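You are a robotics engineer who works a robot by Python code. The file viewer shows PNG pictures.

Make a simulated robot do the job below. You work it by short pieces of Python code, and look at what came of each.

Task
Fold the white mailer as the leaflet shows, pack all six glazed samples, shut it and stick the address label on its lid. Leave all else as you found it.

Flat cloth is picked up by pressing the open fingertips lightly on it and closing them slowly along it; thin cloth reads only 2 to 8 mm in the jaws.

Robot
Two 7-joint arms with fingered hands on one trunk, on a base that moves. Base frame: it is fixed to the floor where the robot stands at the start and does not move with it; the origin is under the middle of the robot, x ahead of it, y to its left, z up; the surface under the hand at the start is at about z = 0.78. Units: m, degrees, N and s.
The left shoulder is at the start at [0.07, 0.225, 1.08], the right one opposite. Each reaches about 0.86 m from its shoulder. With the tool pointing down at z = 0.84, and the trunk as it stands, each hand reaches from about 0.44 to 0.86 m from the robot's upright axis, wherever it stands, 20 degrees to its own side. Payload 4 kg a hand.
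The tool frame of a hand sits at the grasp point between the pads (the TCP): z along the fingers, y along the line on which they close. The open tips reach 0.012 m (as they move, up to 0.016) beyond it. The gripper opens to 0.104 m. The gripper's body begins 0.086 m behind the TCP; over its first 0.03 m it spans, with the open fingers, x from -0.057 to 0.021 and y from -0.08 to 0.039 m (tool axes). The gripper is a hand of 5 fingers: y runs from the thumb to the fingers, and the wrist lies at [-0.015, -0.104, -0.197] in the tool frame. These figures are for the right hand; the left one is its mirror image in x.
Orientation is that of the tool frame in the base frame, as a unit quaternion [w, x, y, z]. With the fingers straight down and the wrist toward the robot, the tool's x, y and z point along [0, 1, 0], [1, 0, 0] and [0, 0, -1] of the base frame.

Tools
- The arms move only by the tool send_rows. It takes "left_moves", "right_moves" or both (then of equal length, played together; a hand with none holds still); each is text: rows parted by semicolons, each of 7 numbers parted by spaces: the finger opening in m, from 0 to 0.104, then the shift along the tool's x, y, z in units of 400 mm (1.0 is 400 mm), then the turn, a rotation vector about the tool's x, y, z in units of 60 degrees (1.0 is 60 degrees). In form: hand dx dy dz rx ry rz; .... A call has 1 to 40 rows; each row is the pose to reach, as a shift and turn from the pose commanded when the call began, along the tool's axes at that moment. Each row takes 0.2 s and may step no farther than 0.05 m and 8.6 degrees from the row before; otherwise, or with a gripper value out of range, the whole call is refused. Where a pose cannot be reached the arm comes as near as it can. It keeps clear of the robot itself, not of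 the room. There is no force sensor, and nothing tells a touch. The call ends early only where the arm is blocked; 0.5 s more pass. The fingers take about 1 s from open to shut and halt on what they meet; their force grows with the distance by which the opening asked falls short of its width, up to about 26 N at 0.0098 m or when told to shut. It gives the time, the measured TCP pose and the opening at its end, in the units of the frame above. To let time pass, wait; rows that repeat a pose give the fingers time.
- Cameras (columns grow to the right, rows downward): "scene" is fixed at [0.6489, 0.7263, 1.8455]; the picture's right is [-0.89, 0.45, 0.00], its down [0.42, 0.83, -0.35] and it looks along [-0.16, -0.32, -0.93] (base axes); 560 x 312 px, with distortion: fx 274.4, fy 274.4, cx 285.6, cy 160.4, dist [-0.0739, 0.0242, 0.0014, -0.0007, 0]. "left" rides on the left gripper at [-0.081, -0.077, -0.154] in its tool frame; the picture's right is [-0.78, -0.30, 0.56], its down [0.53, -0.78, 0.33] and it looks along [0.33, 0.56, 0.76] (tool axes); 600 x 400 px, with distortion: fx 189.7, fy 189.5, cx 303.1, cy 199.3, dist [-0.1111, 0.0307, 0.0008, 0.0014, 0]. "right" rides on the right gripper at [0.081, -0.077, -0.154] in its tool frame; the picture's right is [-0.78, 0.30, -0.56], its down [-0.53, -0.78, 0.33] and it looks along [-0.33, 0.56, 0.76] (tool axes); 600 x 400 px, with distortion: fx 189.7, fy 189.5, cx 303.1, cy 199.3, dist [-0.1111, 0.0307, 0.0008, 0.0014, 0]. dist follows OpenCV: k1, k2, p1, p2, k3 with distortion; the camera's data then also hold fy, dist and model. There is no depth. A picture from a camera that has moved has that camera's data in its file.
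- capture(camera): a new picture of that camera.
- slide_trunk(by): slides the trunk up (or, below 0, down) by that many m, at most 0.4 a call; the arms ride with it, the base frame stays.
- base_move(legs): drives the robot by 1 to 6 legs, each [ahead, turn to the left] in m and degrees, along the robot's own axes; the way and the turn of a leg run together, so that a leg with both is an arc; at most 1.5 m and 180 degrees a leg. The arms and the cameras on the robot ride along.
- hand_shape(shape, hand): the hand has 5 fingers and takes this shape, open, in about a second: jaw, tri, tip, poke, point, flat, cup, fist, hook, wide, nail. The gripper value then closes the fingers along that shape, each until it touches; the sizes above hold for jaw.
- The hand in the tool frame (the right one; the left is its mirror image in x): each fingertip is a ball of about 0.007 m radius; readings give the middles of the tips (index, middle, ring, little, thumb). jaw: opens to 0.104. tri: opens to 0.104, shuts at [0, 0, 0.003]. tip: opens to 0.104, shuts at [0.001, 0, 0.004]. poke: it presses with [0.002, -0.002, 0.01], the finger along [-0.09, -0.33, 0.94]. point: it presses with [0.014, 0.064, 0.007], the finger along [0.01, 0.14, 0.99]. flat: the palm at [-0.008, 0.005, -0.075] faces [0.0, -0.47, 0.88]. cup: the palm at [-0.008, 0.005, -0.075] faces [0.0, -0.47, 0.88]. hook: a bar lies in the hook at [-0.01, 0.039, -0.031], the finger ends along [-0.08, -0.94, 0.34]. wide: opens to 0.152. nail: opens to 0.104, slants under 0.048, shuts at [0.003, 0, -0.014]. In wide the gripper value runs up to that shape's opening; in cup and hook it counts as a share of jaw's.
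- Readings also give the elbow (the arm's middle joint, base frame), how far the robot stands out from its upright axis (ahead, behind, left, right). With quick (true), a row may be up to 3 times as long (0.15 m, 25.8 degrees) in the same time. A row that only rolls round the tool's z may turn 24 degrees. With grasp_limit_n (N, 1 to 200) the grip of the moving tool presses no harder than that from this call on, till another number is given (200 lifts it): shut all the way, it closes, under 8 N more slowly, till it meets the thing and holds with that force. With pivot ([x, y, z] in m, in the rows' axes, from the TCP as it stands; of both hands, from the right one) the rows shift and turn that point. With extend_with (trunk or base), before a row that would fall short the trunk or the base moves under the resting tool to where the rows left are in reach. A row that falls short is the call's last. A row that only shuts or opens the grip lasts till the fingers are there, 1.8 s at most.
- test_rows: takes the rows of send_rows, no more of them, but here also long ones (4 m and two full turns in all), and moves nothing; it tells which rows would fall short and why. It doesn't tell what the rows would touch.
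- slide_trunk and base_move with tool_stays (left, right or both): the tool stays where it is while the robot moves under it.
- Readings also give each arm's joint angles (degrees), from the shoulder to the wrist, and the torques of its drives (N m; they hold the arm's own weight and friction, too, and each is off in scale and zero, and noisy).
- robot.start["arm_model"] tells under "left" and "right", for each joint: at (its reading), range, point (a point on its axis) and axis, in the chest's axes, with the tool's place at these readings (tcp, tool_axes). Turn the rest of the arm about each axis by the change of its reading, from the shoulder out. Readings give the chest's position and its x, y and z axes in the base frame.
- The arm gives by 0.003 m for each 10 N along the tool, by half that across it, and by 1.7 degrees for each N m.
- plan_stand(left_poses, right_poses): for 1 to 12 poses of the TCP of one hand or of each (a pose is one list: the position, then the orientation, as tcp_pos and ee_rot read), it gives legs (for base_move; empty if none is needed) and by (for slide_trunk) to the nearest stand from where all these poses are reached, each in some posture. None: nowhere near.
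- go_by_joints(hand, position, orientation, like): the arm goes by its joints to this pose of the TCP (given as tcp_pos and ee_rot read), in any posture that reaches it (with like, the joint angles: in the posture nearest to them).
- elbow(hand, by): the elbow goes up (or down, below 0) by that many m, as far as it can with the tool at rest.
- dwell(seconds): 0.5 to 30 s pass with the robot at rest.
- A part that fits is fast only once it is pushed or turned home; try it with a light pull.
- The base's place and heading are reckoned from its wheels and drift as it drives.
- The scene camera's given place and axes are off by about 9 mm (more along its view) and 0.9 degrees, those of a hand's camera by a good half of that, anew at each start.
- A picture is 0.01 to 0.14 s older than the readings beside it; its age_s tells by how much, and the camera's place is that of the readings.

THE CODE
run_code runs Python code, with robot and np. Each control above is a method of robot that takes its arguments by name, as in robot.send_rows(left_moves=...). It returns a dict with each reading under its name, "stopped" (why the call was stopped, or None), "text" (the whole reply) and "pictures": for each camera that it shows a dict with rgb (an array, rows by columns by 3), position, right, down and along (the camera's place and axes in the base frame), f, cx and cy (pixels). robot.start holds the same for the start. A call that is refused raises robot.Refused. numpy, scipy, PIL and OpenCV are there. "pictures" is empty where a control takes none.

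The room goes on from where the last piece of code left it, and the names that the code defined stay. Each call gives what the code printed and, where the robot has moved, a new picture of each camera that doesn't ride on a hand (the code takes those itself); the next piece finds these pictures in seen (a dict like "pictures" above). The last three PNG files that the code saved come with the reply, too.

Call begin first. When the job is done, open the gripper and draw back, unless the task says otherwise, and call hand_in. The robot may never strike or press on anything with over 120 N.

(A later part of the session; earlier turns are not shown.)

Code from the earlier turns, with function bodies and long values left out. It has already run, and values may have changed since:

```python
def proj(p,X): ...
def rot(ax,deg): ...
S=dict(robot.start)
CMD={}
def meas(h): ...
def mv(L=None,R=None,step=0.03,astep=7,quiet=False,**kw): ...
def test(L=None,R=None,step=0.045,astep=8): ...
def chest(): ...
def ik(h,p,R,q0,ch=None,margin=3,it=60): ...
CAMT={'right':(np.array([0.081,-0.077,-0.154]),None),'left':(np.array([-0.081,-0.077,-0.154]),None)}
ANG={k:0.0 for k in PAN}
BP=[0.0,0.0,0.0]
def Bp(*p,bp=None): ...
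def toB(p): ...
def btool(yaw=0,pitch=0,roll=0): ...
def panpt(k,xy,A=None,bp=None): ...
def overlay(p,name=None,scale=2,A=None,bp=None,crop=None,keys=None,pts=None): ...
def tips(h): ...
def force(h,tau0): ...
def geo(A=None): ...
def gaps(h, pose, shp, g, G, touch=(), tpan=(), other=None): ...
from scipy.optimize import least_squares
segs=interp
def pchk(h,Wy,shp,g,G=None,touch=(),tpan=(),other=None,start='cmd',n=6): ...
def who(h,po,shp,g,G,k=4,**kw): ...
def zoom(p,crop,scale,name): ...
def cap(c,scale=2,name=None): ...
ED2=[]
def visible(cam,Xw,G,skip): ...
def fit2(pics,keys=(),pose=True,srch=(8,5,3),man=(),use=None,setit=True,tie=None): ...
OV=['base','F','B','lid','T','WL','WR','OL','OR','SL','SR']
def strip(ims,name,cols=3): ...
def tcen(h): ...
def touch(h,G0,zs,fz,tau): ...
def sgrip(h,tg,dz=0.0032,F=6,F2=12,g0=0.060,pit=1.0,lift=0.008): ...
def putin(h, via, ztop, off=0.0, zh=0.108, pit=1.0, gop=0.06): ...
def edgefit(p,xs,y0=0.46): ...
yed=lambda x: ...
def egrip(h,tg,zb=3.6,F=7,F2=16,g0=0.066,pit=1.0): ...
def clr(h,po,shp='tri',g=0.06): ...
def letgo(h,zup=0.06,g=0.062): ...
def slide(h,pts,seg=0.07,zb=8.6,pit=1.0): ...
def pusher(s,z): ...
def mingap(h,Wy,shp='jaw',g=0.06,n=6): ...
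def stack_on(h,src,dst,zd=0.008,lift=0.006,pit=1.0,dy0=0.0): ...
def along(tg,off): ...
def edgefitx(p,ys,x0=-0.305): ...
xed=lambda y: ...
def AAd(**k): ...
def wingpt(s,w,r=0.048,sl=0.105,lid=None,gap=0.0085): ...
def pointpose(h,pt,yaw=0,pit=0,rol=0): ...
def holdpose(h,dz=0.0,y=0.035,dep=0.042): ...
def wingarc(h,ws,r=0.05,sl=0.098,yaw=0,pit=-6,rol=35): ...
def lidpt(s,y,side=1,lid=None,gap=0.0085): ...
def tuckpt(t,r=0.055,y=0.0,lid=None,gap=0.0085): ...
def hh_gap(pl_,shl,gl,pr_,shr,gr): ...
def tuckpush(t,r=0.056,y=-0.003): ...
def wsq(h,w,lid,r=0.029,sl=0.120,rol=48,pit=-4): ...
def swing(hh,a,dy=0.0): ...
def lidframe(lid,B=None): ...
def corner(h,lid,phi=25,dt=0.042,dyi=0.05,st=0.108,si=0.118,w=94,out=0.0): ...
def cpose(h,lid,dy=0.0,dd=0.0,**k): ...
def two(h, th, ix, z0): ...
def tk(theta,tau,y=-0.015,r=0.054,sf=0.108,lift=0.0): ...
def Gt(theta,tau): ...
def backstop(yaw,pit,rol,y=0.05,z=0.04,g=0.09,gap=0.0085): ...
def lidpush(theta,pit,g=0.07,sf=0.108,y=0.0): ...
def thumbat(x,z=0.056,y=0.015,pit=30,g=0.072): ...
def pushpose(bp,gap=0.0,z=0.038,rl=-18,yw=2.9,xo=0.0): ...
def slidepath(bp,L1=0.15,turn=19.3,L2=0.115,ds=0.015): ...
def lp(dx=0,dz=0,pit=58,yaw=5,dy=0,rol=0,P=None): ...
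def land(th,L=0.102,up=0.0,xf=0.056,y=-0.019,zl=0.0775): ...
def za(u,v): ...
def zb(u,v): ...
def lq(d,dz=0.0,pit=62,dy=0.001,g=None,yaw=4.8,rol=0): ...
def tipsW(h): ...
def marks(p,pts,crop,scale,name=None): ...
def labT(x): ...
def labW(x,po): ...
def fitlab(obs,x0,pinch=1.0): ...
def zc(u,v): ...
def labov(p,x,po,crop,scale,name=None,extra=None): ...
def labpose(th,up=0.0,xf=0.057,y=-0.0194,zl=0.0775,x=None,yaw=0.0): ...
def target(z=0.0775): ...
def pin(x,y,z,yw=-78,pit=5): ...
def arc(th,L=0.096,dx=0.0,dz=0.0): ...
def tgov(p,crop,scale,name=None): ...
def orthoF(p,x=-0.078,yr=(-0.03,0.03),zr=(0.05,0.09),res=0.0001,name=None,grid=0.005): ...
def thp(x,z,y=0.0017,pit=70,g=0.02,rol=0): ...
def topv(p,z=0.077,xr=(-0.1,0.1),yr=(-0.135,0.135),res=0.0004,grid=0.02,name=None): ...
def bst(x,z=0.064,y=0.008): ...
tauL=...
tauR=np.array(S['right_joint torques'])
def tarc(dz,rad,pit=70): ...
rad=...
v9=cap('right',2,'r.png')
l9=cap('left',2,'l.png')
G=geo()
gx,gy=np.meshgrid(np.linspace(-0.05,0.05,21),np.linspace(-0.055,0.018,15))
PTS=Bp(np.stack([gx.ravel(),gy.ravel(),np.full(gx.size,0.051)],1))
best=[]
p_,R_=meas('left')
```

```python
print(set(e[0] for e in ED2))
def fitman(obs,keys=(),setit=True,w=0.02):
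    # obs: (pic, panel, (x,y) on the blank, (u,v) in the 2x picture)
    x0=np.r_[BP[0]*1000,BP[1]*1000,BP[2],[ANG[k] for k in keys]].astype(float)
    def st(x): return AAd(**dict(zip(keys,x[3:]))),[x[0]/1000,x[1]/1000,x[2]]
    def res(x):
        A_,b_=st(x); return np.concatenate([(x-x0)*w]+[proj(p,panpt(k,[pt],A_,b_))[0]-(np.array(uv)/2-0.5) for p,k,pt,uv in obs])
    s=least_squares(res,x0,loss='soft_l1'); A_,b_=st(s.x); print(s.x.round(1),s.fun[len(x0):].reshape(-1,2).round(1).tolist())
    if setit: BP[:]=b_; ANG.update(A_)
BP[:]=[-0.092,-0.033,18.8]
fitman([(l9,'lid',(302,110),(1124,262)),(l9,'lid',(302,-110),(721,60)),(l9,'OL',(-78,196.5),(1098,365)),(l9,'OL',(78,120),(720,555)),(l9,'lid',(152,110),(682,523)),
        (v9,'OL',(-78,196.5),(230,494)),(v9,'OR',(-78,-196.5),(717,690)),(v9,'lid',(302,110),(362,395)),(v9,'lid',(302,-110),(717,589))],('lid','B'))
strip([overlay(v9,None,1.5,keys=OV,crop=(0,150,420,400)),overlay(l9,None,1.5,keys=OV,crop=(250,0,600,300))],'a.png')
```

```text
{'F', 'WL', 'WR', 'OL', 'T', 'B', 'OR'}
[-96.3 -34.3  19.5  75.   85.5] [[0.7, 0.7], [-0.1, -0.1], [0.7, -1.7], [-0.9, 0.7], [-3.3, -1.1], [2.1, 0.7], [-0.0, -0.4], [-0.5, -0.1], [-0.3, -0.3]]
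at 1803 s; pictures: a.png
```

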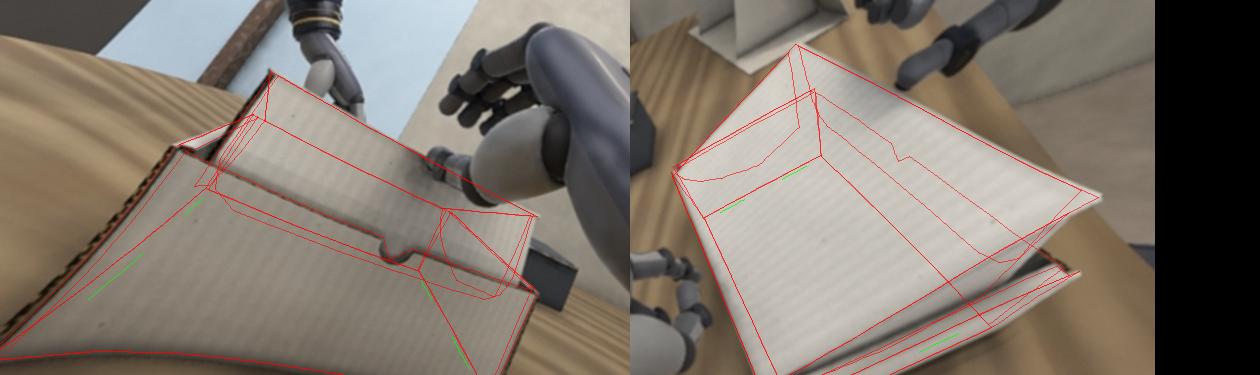

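```python
ANG['T']=100
G=geo(); PTS=Bp(np.stack([gx.ravel(),gy.ravel(),np.full(gx.size,0.051)],1))
def campose(h,c,R): return (c-R@CAMT[h][0],R)
def pix(h,po,X):
    d=CAMT[h][1].T@(po[1].T@(X-po[0])-CAMT[h][0]); return (303+190*d[0]/d[2],199+190*d[1]/d[2]) if d[2]>0.01 else (-999,-999)
tgt=Bp(-0.02,-0.01,0.051); out=[]; ch=chest(); qn_=np.array(S['left_joint angles'])
for c in [(-0.10,0.175,0.105)]:
    print(visible(Bp(*c),PTS,G,'base').sum())
    for yw in (-15,-30,-45,-60):
        for pit in (40,55,70):
            for rl in (0,20,40,60):
                R=btool(yw,pit,0)@rot([0,0,1],rl); po=campose('left',Bp(*c),R); u,v=pix('left',po,tgt)
                R2=btool(yw,pit,0)@rot([0,0,1],-rl); po2=campose('left',Bp(*c),R2); u2,v2=pix('left',po2,tgt)
                for s_,po_,u_,v_ in ((rl,po,u,v),(-rl,po2,u2,v2)):
                    if 330<u_<570 and 30<v_<370:
                        g_=gaps('left',po_,'point',0.0,G).min()
                        if g_>0.012:
                            q,e=ik('left',*po_,qn_,ch)
                            out.append((yw,pit,s_,round(u_),round(v_),round(g_*1000),e<2e-3,q.round(0).tolist()))
for o in out: print(o)
```

```text
111
(-15, 55, 40, 464, 54, 30, True, [6.0, 20.0, -24.0, 101.0, 0.0, -13.0, -11.0])
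(-15, 70, 40, 536, 44, 48, True, [2.0, 16.0, -19.0, 103.0, -1.0, 0.0, -21.0])
(-15, 70, 60, 430, 69, 44, True, [11.0, 24.0, -32.0, 105.0, -4.0, -11.0, -25.0])
(-30, 40, 0, 529, 68, 20, True, [1.0, 13.0, -15.0, 95.0, 6.0, -15.0, 6.0])
(-30, 40, 0, 529, 68, 20, True, [1.0, 13.0, -15.0, 95.0, 6.0, -15.0, 6.0])
(-30, 55, 20, 486, 114, 23, True, [7.0, 22.0, -25.0, 95.0, 33.0, -2.0, -27.0])
(-30, 70, 20, 564, 140, 48, True, [10.0, 28.0, -35.0, 95.0, 49.0, 19.0, -40.0])
(-30, 70, 40, 481, 131, 44, True, [16.0, 31.0, -40.0, 98.0, 42.0, 9.0, -47.0])
(-30, 70, 60, 418, 138, 37, True, [22.0, 32.0, -47.0, 101.0, 36.0, -2.0, -53.0])
(-45, 40, -20, 515, 110, 14, True, [0.0, 12.0, -15.0, 91.0, 21.0, -13.0, 4.0])
(-45, 70, 0, 531, 221, 30, True, [4.0, -4.0, 3.0, 85.0, 117.0, -36.0, -117.0])
(-45, 70, 0, 531, 221, 30, True, [4.0, -4.0, 3.0, 85.0, 117.0, -36.0, -117.0])
(-45, 70, 20, 487, 201, 35, True, [6.0, 4.0, -7.0, 89.0, 115.0, -35.0, -123.0])
(-45, 70, 40, 447, 193, 37, True, [10.0, 14.0, -20.0, 94.0, 111.0, -31.0, -127.0])
(-45, 70, 60, 413, 196, 28, True, [20.0, 27.0, -40.0, 98.0, 109.0, -22.0, -129.0])
(-60, 70, 0, 450, 250, 15, True, [9.0, 4.0, -8.0, 79.0, 125.0, -41.0, -114.0])
(-60, 70, 0, 450, 250, 15, True, [9.0, 4.0, -8.0, 79.0, 125.0, -41.0, -114.0])
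(-60, 70, 20, 436, 247, 27, True, [12.0, 10.0, -16.0, 83.0, 123.0, -43.0, -122.0])
(-60, 70, 40, 422, 247, 28, True, [16.0, 16.0, -26.0, 88.0, 119.0, -42.0, -129.0])
(-60, 70, 60, 411, 252, 17, True, [21.0, 22.0, -37.0, 94.0, 112.0, -40.0, -133.0])
at 1803 s; pictures: none, as the robot has not moved
```

```python
def peek(c,yw=-30,pit=55,rl=20): return campose('left',Bp(*c),btool(yw,pit,0)@rot([0,0,1],rl))+(0.0,)
Wl=[bst(0.10,0.13),pin(0.08,0.10,0.19,-60,25),peek((-0.10,0.20,0.16)),peek((-0.10,0.175,0.108))]
pchk('left',Wl,'point',0.0); poses=[p for s in segs(Wl,6,CMD['left'][:2]) for p in s]
hh=min(hh_gap(p,'point',0.0,CMD['right'],'jaw',0.02)[2] for p in poses); mg=min(gaps('left',p,'point',0.0,G).min() for p in poses[3:]); print(hh,mg)
r=test(L=Wl)
if 'every row' in r['text'] and hh>30 and mg>0.015:
    mv(L=Wl[:3],step=0.02,astep=5); mv(L=Wl[3:],step=0.01)
    k1=cap('left',2,'l.png')
    def bright(p,crop,scale,name=None,gam=0.5,gain=1.6):
        a=np.clip(gain*(p['rgb']/255.)**gam-0.25,0,1); return zoom(dict(rgb=(a*255).astype(np.uint8)),crop,scale,name)
    u,v=proj(k1,[Bp(-0.065,0.11,0.095)])[0]; print(u,v); cr=(int(u)-60,int(v)-60,int(u)+60,int(v)+60)
    strip([zoom(k1,cr,5,None),bright(k1,cr,5)],'a.png')
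```

```text
gaps ['itip 10', 'itip 56', 't1 79', 't1 25']
136 0.024836811517895394
15 rows: every row is in reach
left fingertips at the last pose, as now bent (base frame): [[0.323, 0.629, 0.926], [0.241, 0.672, 0.913], [0.238, 0.687, 0.917], [0.236, 0.698, 0.924], [0.282, 0.635, 0.916]]
left p [0.2776 0.6827 0.9336] err mm [-0.1 -0.7 -1.6] deg 0.4 gap 0.0962 q [8.0, 28.9, -24.4, 104.9, 12.7, -9.4, 0.7] elb [-0.2437, 0.7787, 0.9422]
left p [0.2904 0.6644 0.8839] err mm [-0.8  2.   0.7] deg 0.4 gap 0.0962 q [7.8, 23.0, -26.4, 95.7, 9.6, -2.4, -1.8] elb [-0.2338, 0.7499, 0.9252]
435.27962943110435 127.63258385268699
at 1809 s; pictures: scene, l.png, a.png
```

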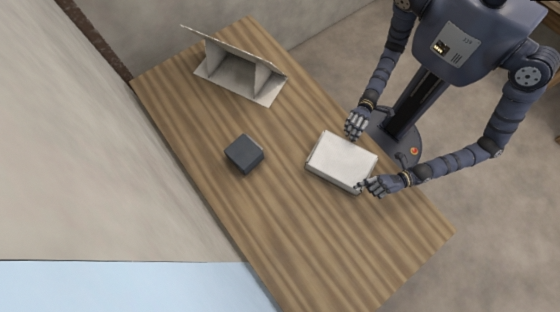

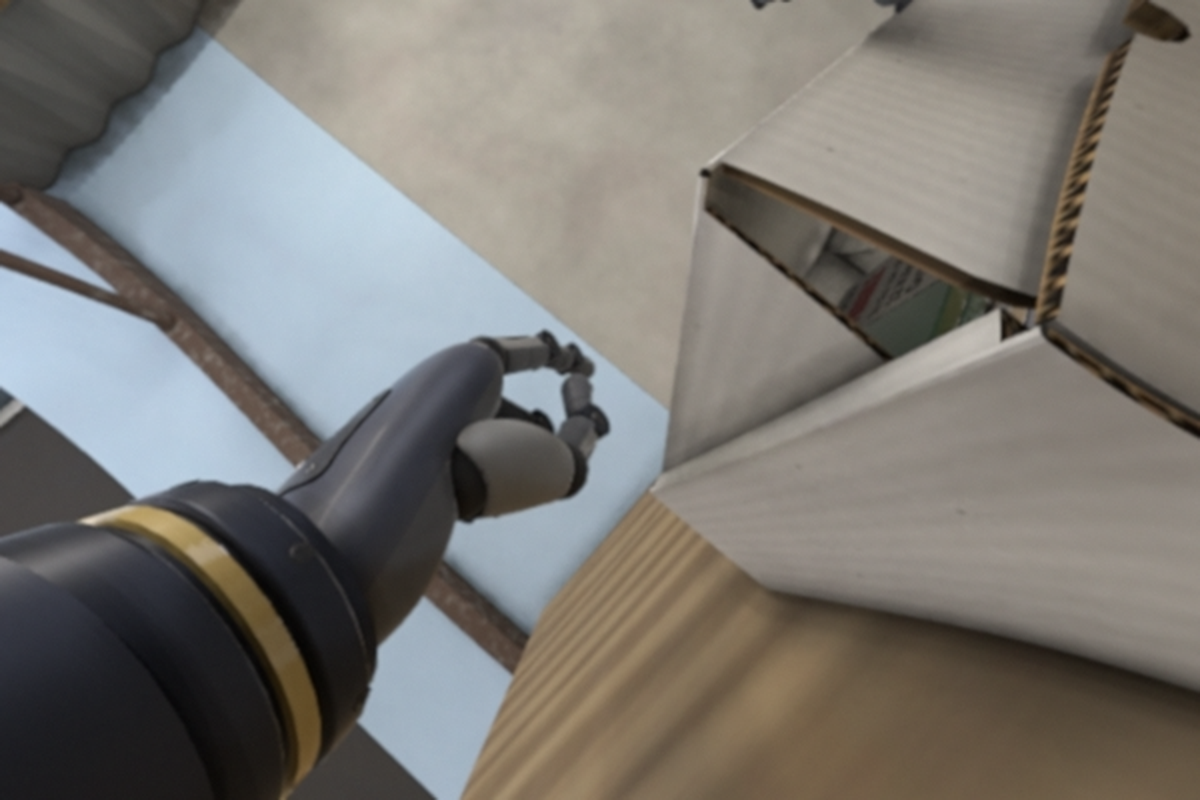

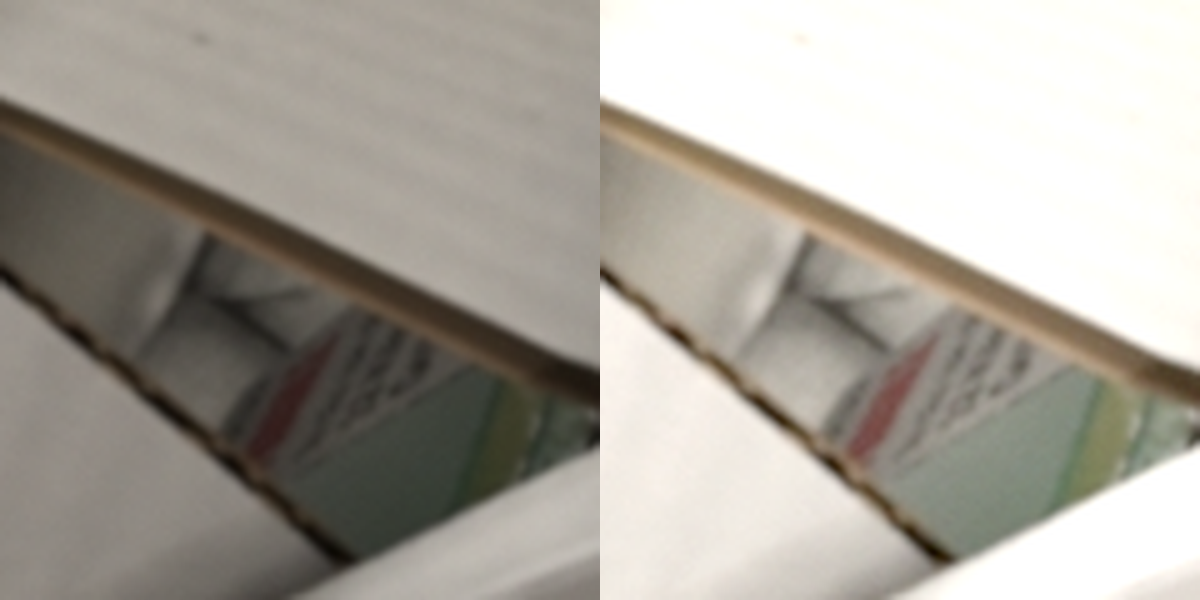

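```python
LOBS=(Bp(-0.03,0.20,0.19),btool(-55,20,0),0.0)
Wl=[peek((-0.10,0.20,0.16)),LOBS]
pchk('left',Wl,'point',0.0); print([who('left',LOBS[:2],'point',0.0,geo(AAd(lid=a)),k=1) for a in (60,30,0,-30)])
r=test(L=Wl)
if 'every row' in r['text']:
    mv(L=Wl,step=0.02,astep=5)
def lidang(): return 180-ANG['B']-ANG['lid']
def hinge(): return toB(panpt('lid',[[152,0]]))[0]
print(lidang(),hinge())
def flp(phi,rad,pit,dep=0.004,g=0.02):
    # thumb ball centre at radius rad from the hinge, dep below the lid plane opened by phi
    h=hinge(); a=np.radians(phi); return thp(h[0]-rad*np.cos(a)-dep*np.sin(a),h[2]+rad*np.sin(a)-dep*np.cos(a),y=0.0,pit=pit,g=g)
seq=[flp(ph,0.159,70-0.7*(ph-20)) for ph in (20,35,50,65,80,95,110)]
for ph,w in zip((20,35,50,65,80,95,110),seq): print(ph,who('right',w[:2],'jaw',0.02,geo(AAd(lid=180-ANG['B']-ph,T=92)),k=4),hh_gap(LOBS,'point',0.0,w,'jaw',0.02))
r=test(R=seq)
v9=cap('right',2,'r.png'); l9=cap('left',2,'l.png'); print(tips('right')[4])
strip([overlay(v9,None,1.5,keys=OV,crop=(0,150,420,400)),overlay(l9,None,1.5,keys=OV,crop=(200,0,600,300))],'a.png')
```

```text
gaps ['t1 34', 't1 86']
[{'itip': 61}, {'itip': 33}, {'itip': 41}, {'itip': 84}]
7 rows: every row is in reach
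left fingertips at the last pose, as now bent (base frame): [[0.197, 0.624, 0.99], [0.128, 0.678, 1.021], [0.13, 0.694, 1.024], [0.133, 0.705, 1.029], [0.159, 0.635, 1.005]]
left p [0.1481 0.6589 0.9706] err mm [-1.1  0.3  0.6] deg 0.3 gap 0.0962 q [16.3, 53.3, -27.2, 130.8, 46.6, -51.5, 13.3] elb [-0.259, 0.8851, 1.036]
19.48531677187991 [0.0824 0.     0.077 ]
20 {'ttip': 1, 't2': 7, 'itip': 24, 'mtip': 24} ('itip', 'i2', 138)
35 {'ttip': 1, 't2': 7, 'itip': 25, 'mtip': 25} ('itip', 'i2', 125)
50 {'ttip': 2, 't2': 7, 'itip': 25, 'mtip': 25} ('itip', 'itip', 123)
65 {'ttip': 2, 't2': 7, 't1': 25, 'mtip': 26} ('palm', 'cam', 126)
80 {'ttip': 2, 't2': 6, 't1': 24, 'itip': 27} ('i0', 'cam', 110)
95 {'ttip': 2, 't2': 6, 't1': 23, 'itip': 28} ('i0', 'cam', 117)
110 {'ttip': 2, 't2': 6, 't1': 21, 'mtip': 28} ('i0', 'cam', 141)
13 rows: every row is in reach
right fingertips at the last pose, as now bent (base frame): [[0.42, 0.602, 1.012], [0.429, 0.588, 1.012], [0.438, 0.573, 1.016], [0.447, 0.562, 1.028], [0.394, 0.578, 1.009]]
[-74.6518   1.3554 131.3023]
at 1812 s; pictures: scene, r.png, l.png, a.png
```

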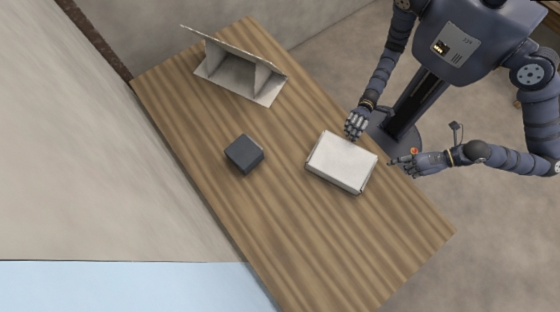

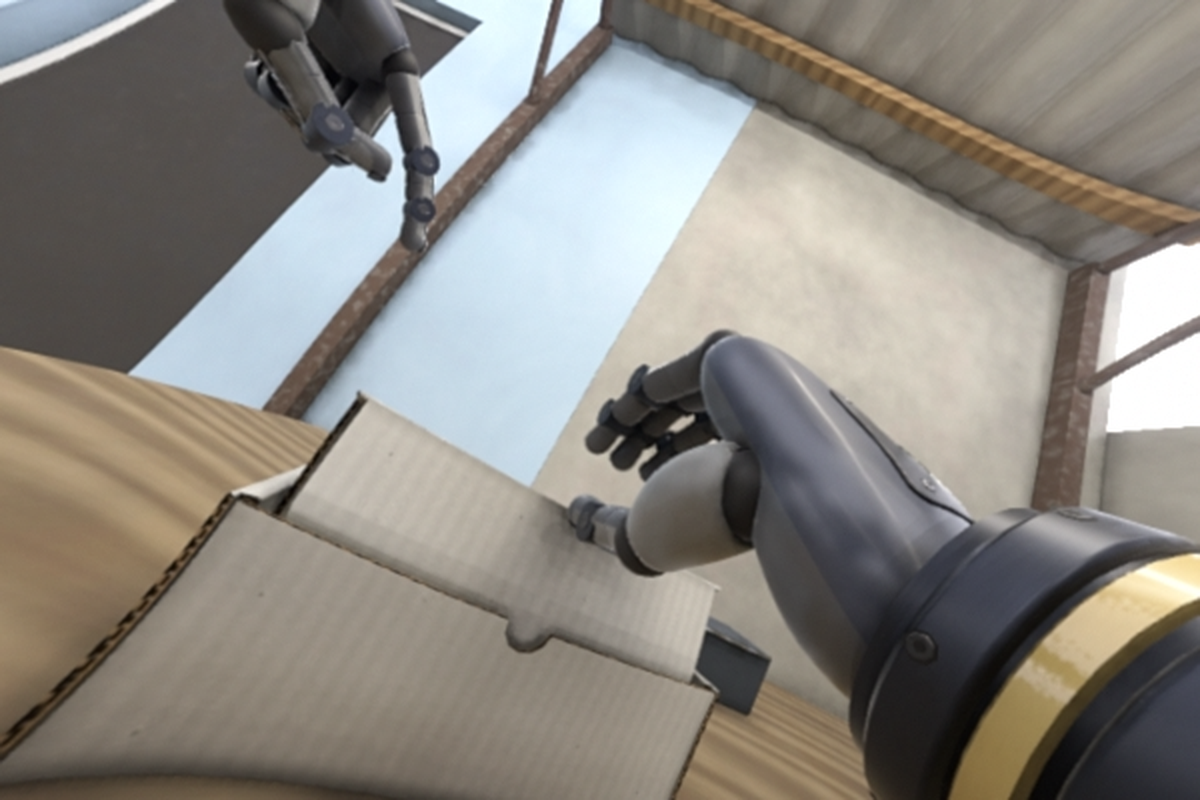

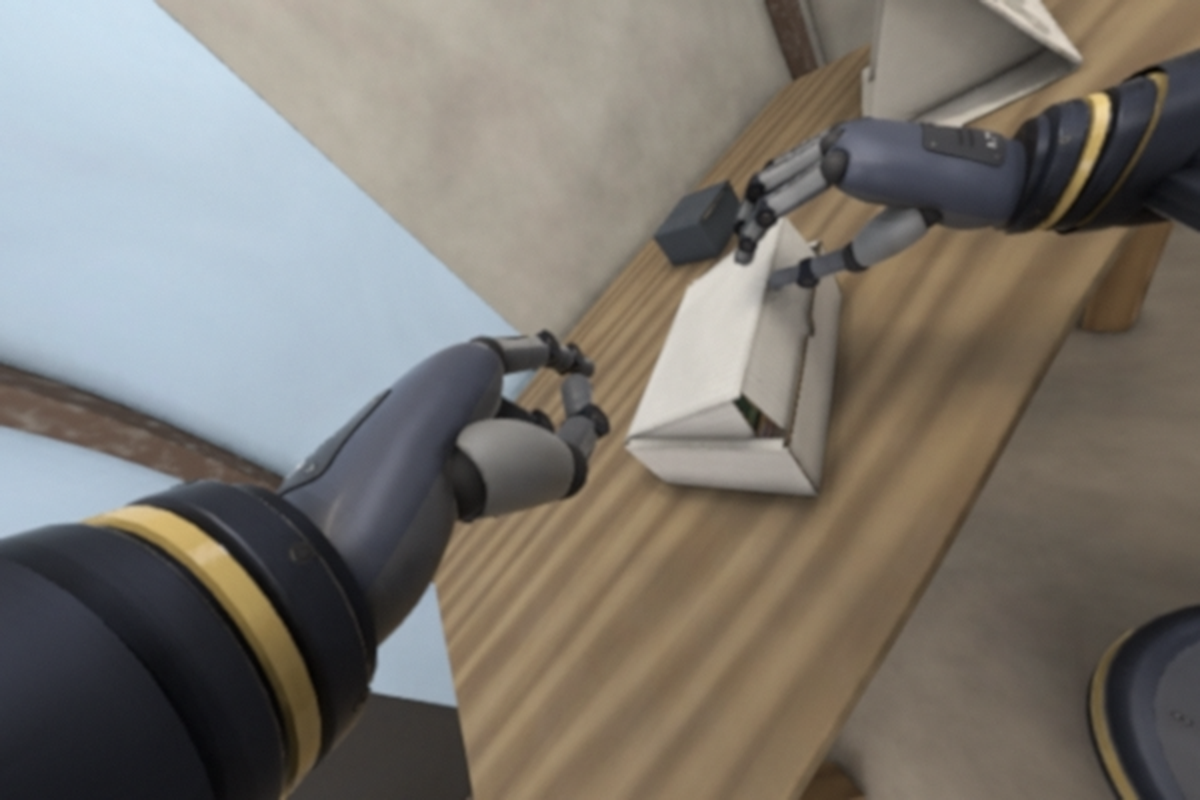

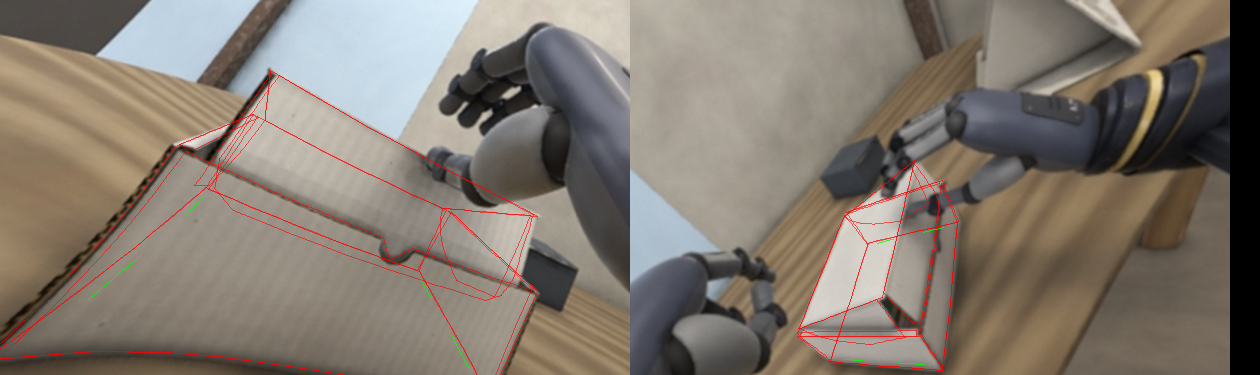

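```python
def fB(h,tau): return force(h,tau)@rot([0,0,1],BP[2])
def frad(phi): f=fB('right',tauR); a=np.radians(phi); return round(float(-f[0]*np.cos(a)+f[2]*np.sin(a)),1),round(float(f[0]*np.sin(a)+f[2]*np.cos(a)),1)
mv(R=[flp(19.5,0.166,70,0.005)],step=0.003,quiet=True); tauR=np.array(S['right_joint torques'])
for rad in np.arange(0.163,0.153,-0.0012):
    mv(R=[flp(19.5,rad,70,0.005)],step=0.002,quiet=True); fr=frad(19.5); print(round(rad,4),tips('right')[4].round(1),fr)
    if fr[0]>3.5: break
ims=[]
for ph in (24,29,34,39):
    mv(R=[flp(p_,rad,70-0.7*(p_-19.5),0.005) for p_ in (ph-3,ph-1.5,ph)],step=0.003,astep=1,quiet=True); fr=frad(ph); print(ph,round(rad,4),tips('right')[4].round(1),fr)
    l9=cap('left',2,'l.png'); ims.append(zoom(l9,(300,70,450,260),2.5,None))
    if fr[0]<2: rad-=0.001
strip(ims,'a.png'); v9=cap('right',2,'r.png')
```

```text
0.163 [-72.4   0.8 124.5] (-0.1, 0.1)
0.1618 [-72.5   0.9 124.5] (0.8, -0.4)
0.1606 [-68.7   1.3 126.3] (2.1, -0.3)
0.1594 [-70.4  -0.4 125.8] (1.9, -0.4)
0.1582 [-69.6   0.7 126.1] (1.5, -0.2)
0.157 [-67.3   1.1 126.7] (1.9, 0.1)
0.1558 [-66.3   1.5 126.2] (5.3, -0.7)
24 0.1558 [-63.2  -0.2 133.3] (1.7, -1.5)
29 0.1548 [-54.8   0.4 148.4] (1.9, -1.1)
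34 0.1538 [-48.4   0.1 159.8] (3.3, -2.6)
39 0.1538 [-39.8  -0.5 169.7] (6.4, -4.7)
at 1823 s; pictures: scene, l.png, a.png, r.png
```

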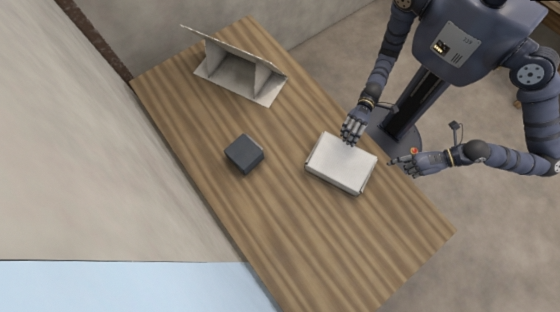

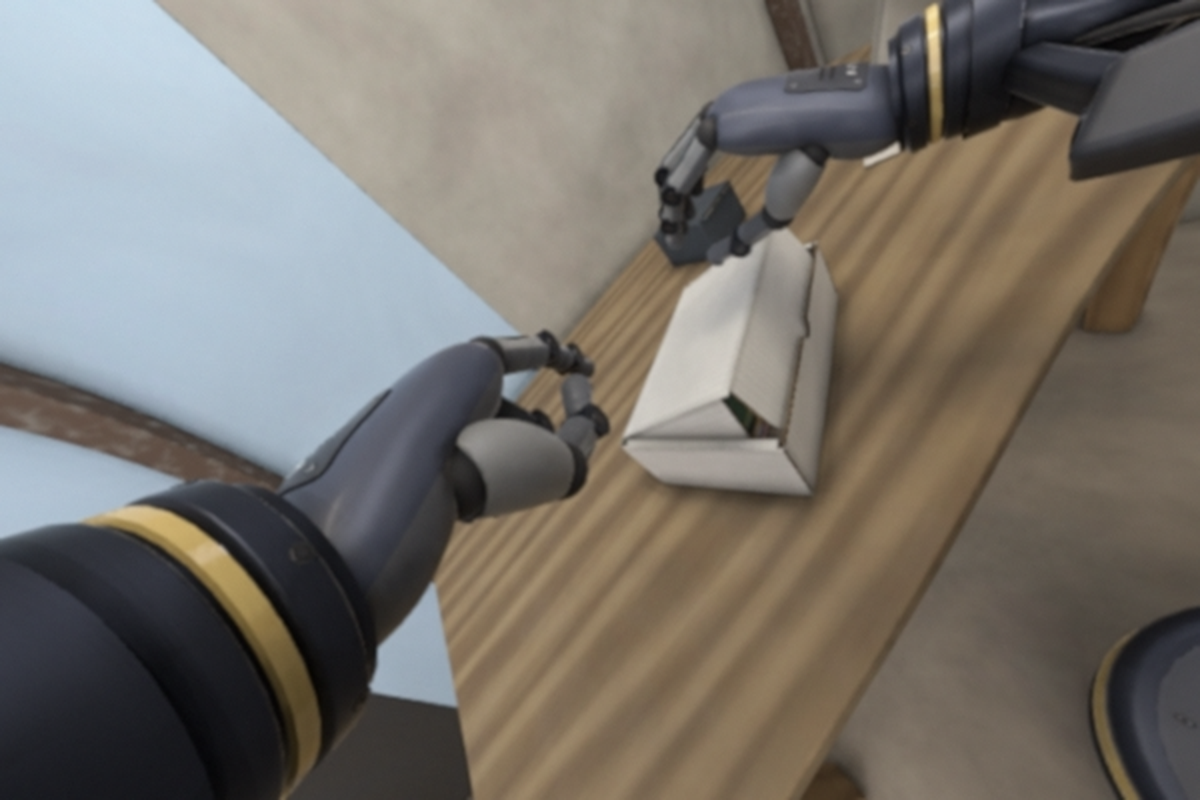

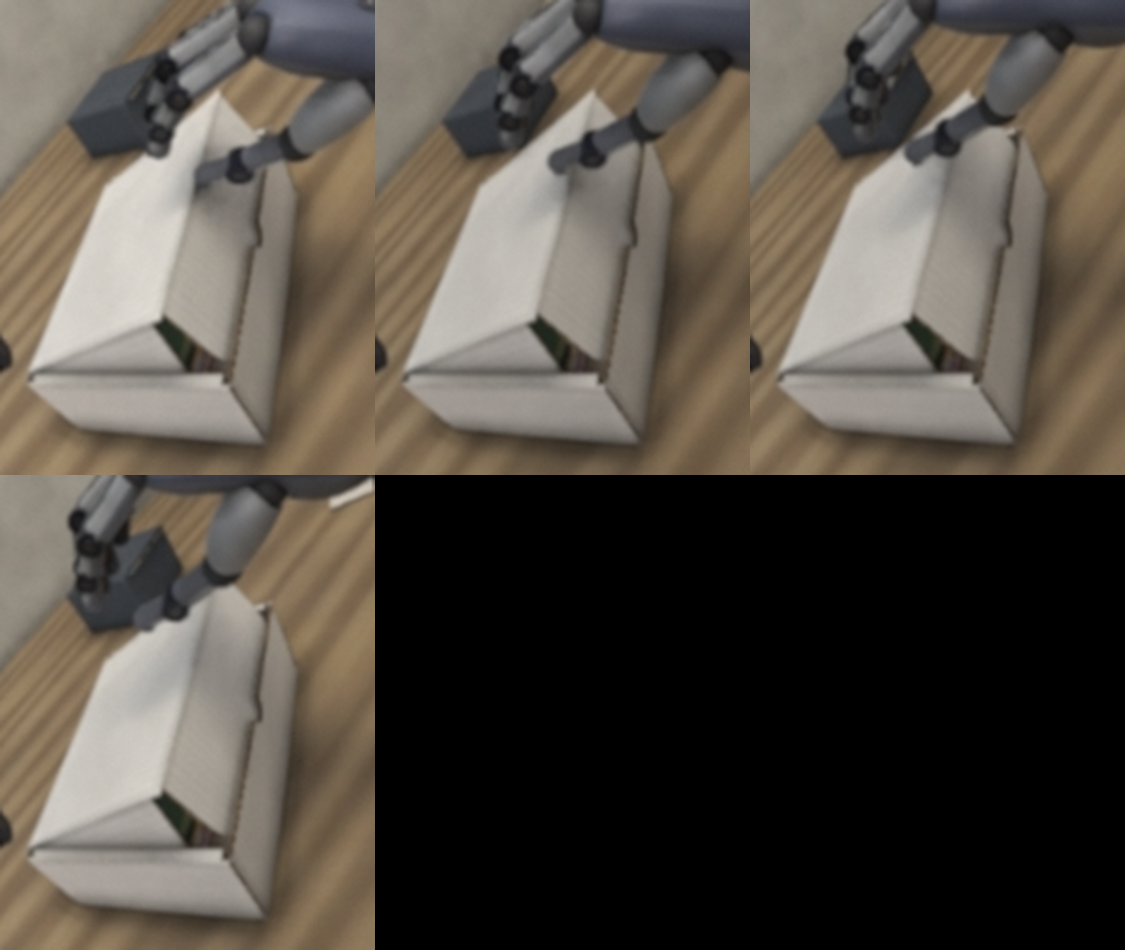

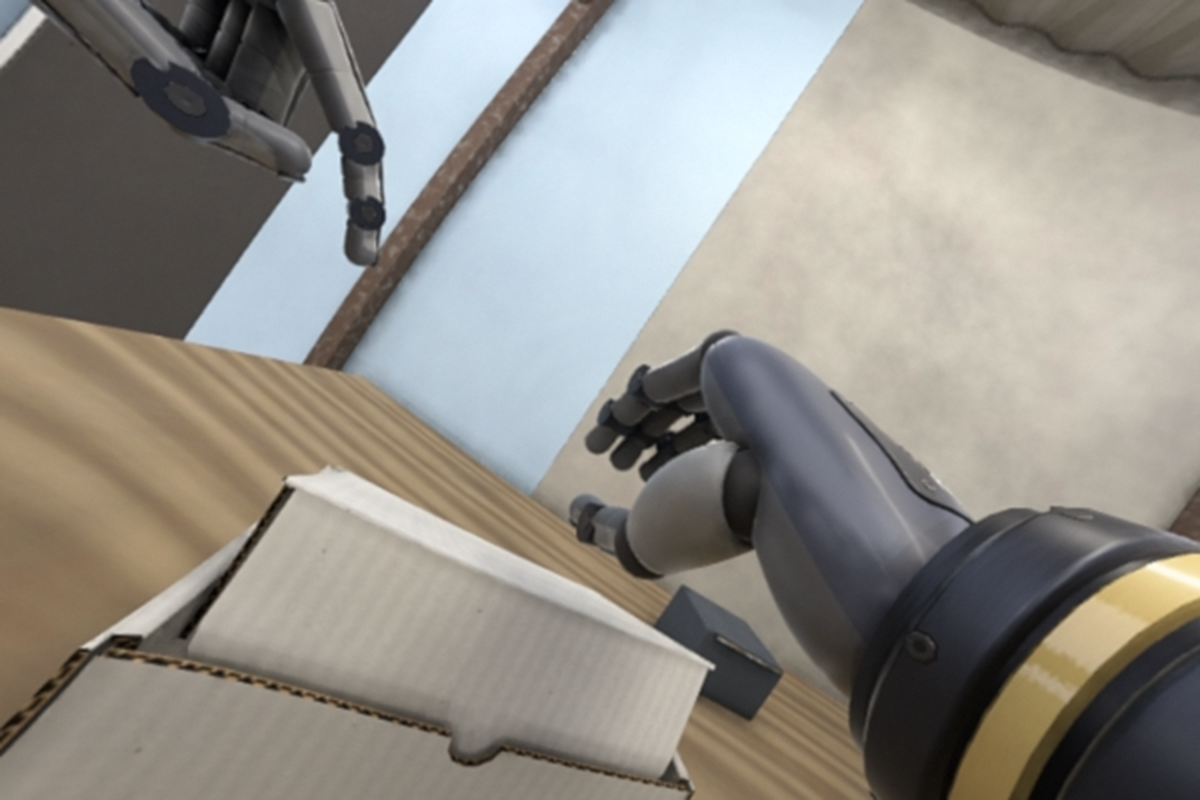

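```python
fitman([(l9,'lid',(302,110),(728,395)),(l9,'lid',(302,-110),(786,229)),(l9,'OL',(-78,196.5),(782,446)),(l9,'OL',(-78,120),(811,493)),(l9,'OL',(78,120),(661,482)),(l9,'lid',(152,110),(625,438)),
        (v9,'OL',(-78,196.5),(82,649)),(v9,'OR',(-78,-196.5),(692,792)),(v9,'lid',(302,110),(285,480)),(v9,'lid',(302,-110),(713,666))],('lid','B'))
print(lidang(),hinge()); G=geo()
Wr=[flp(36,0.175,62,0.0),flp(lidang(),0.170,70,0.008)]
xw=hinge()[0]-0.013*np.cos(np.radians(ANG['B']))+0.0085
Wl=[pin(0.08,0.10,0.19,-60,20),bst(xw+0.012,0.125),bst(xw+0.008)]
pchk('right',Wr,'jaw',0.02); pchk('left',Wl,'point',0.0); print(xw,who('left',bst(xw)[:2],'point',0.0,geo(AAd(lid=40)),k=5))
r=test(L=Wl,R=Wr)
if 'every row' in r['text']:
    mv(R=Wr,step=0.01,astep=3); mv(L=Wl,step=0.02,astep=6); tauL=np.array(S['left_joint torques'])
    v9=cap('right',2,'r.png'); l9=cap('left',2,'l.png'); overlay(v9,'r.png',2,keys=OV); overlay(l9,'l.png',2,keys=OV)
```

```text
[-93.3 -34.3  19.   74.8  84.5] [[-1.0, -0.2], [-6.0, -7.9], [-0.1, 1.3], [1.3, 0.2], [1.3, -0.4], [-1.3, -0.2], [-0.1, -0.2], [1.6, -1.5], [-0.4, 0.2], [0.3, 1.2]]
20.770208326336615 [ 0.0838 -0.      0.0768]
gaps ['t2 35', 'ttip 12']
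gaps ['itip 90', 'itip 44', 'itip 8']
0.09102337672925034 {'itip': 0, 'i2': 1, 't2': 2, 'ttip': 6, 'i1': 7}
10 rows: every row is in reach
left fingertips at the last pose, as now bent (base frame): [[0.363, 0.568, 0.843], [0.355, 0.645, 0.894], [0.367, 0.656, 0.896], [0.378, 0.663, 0.898], [0.347, 0.595, 0.87]]
right fingertips at the last pose, as now bent (base frame): [[0.227, 0.478, 0.942], [0.236, 0.463, 0.942], [0.242, 0.447, 0.943], [0.241, 0.43, 0.95], [0.22, 0.466, 0.91]]
right p [0.2234 0.4664 0.9271] err mm [ 1.  -1.1 -0.2] deg 0.2 gap 0.0206 q [-19.2, -0.9, -16.6, 108.9, -7.1, 16.6, 0.9] elb [-0.2176, 0.1713, 0.9114]
left p [0.3417 0.6241 0.839 ] err mm [-0.3 -2.9 -2.1] deg 0.3 gap 0.0962 q [63.1, 5.1, -47.8, 25.8, 83.2, -73.3, -64.3] elb [0.0282, 0.7167, 1.0931]
at 1829 s; pictures: scene, r.png, l.png
```

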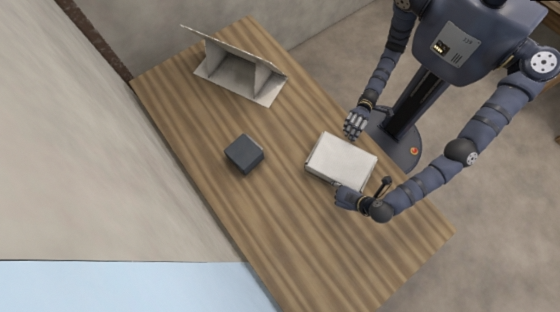

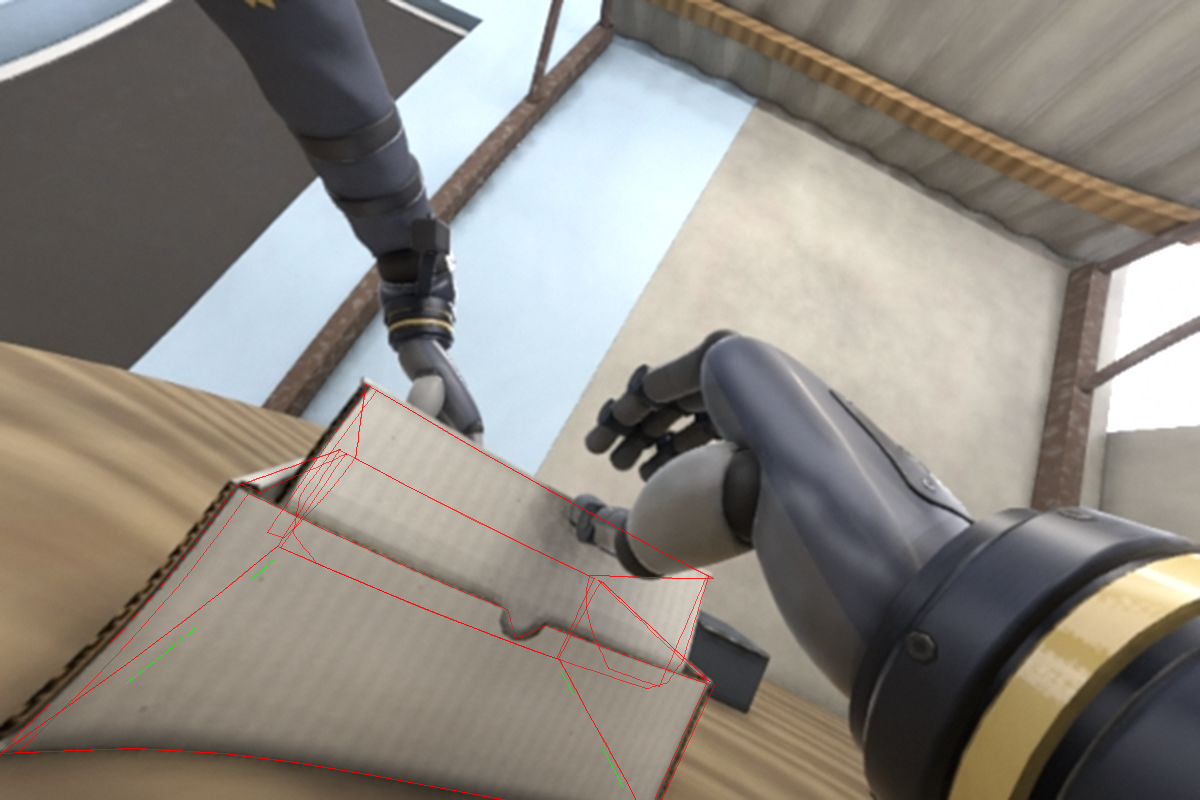

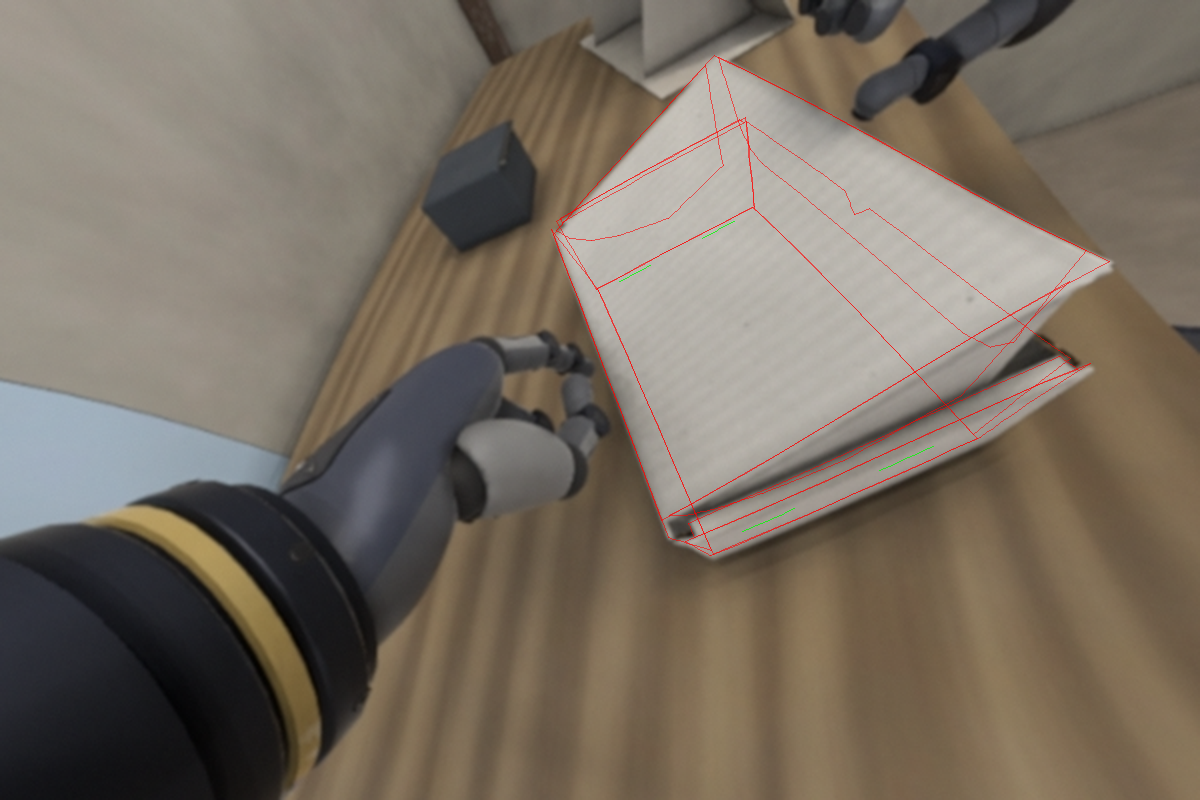

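```python
mv(L=[bst(0.088)],step=0.002,quiet=True); print(tips('left')[0].round(1),fB('left',tauL).round(1))
ph0=lidang()
mv(R=[flp(ph0,0.164,70,0.007)],step=0.003,quiet=True); tauR=np.array(S['right_joint torques'])
for rad in np.arange(0.161,0.150,-0.0012):
    mv(R=[flp(ph0,rad,70,0.007)],step=0.002,quiet=True); fr=frad(ph0); fl=fB('left',tauL); print(round(rad,4),tips('right')[4].round(1),fr,fl.round(1))
    if fr[0]>6 and fl[0]>4.5: break
ims=[]
for ph in (24,28,32):
    mv(R=[flp(p_,rad,70,0.007) for p_ in (ph-2,ph)],step=0.002,astep=1,quiet=True); fr=frad(ph); fl=fB('left',tauL); print(ph,round(rad,4),tips('right')[4].round(1),fr,fl.round(1))
    v9=cap('right',2,'r.png'); ims.append(zoom(v9,(150,170,380,390),2,None))
    if fl[0]<4: rad-=0.001
strip(ims,'a.png'); l9=cap('left',2,'l.png')
```

```text
[88.4  8.6 64.8] [ 0.9 -0.6 -0.3]
0.161 [-68.8  -0.3 125.8] (1.4, -0.7) [ 2.4 -0.6 -0.1]
0.1598 [-68.5  -0.  125.7] (4.0, -1.2) [2.6 0.  1. ]
0.1586 [-69.6  -0.  126.7] (3.3, -0.5) [ 2.8 -0.4  0.3]
0.1574 [-69.2  -0.7 127.7] (5.9, -0.9) [3.4 0.1 0. ]
0.1562 [-67.7   0.1 127.9] (7.1, -1.5) [ 4.2 -1.7 -1. ]
0.155 [-67.9   0.7 127.8] (7.5, -0.6) [ 5.7 -0.1 -1.3]
24 0.155 [-64.1   0.6 134.1] (11.1, -3.4) [ 6.6 -0.8 -1.1]
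28 0.155 [-59.5  -0.2 146.1] (7.1, -2.0) [ 6.4 -0.7  0.1]
32 0.155 [-53.5  -1.4 154.8] (6.2, -1.4) [ 7.5 -1.  -0.8]
at 1840 s; pictures: scene, r.png, a.png, l.png
```

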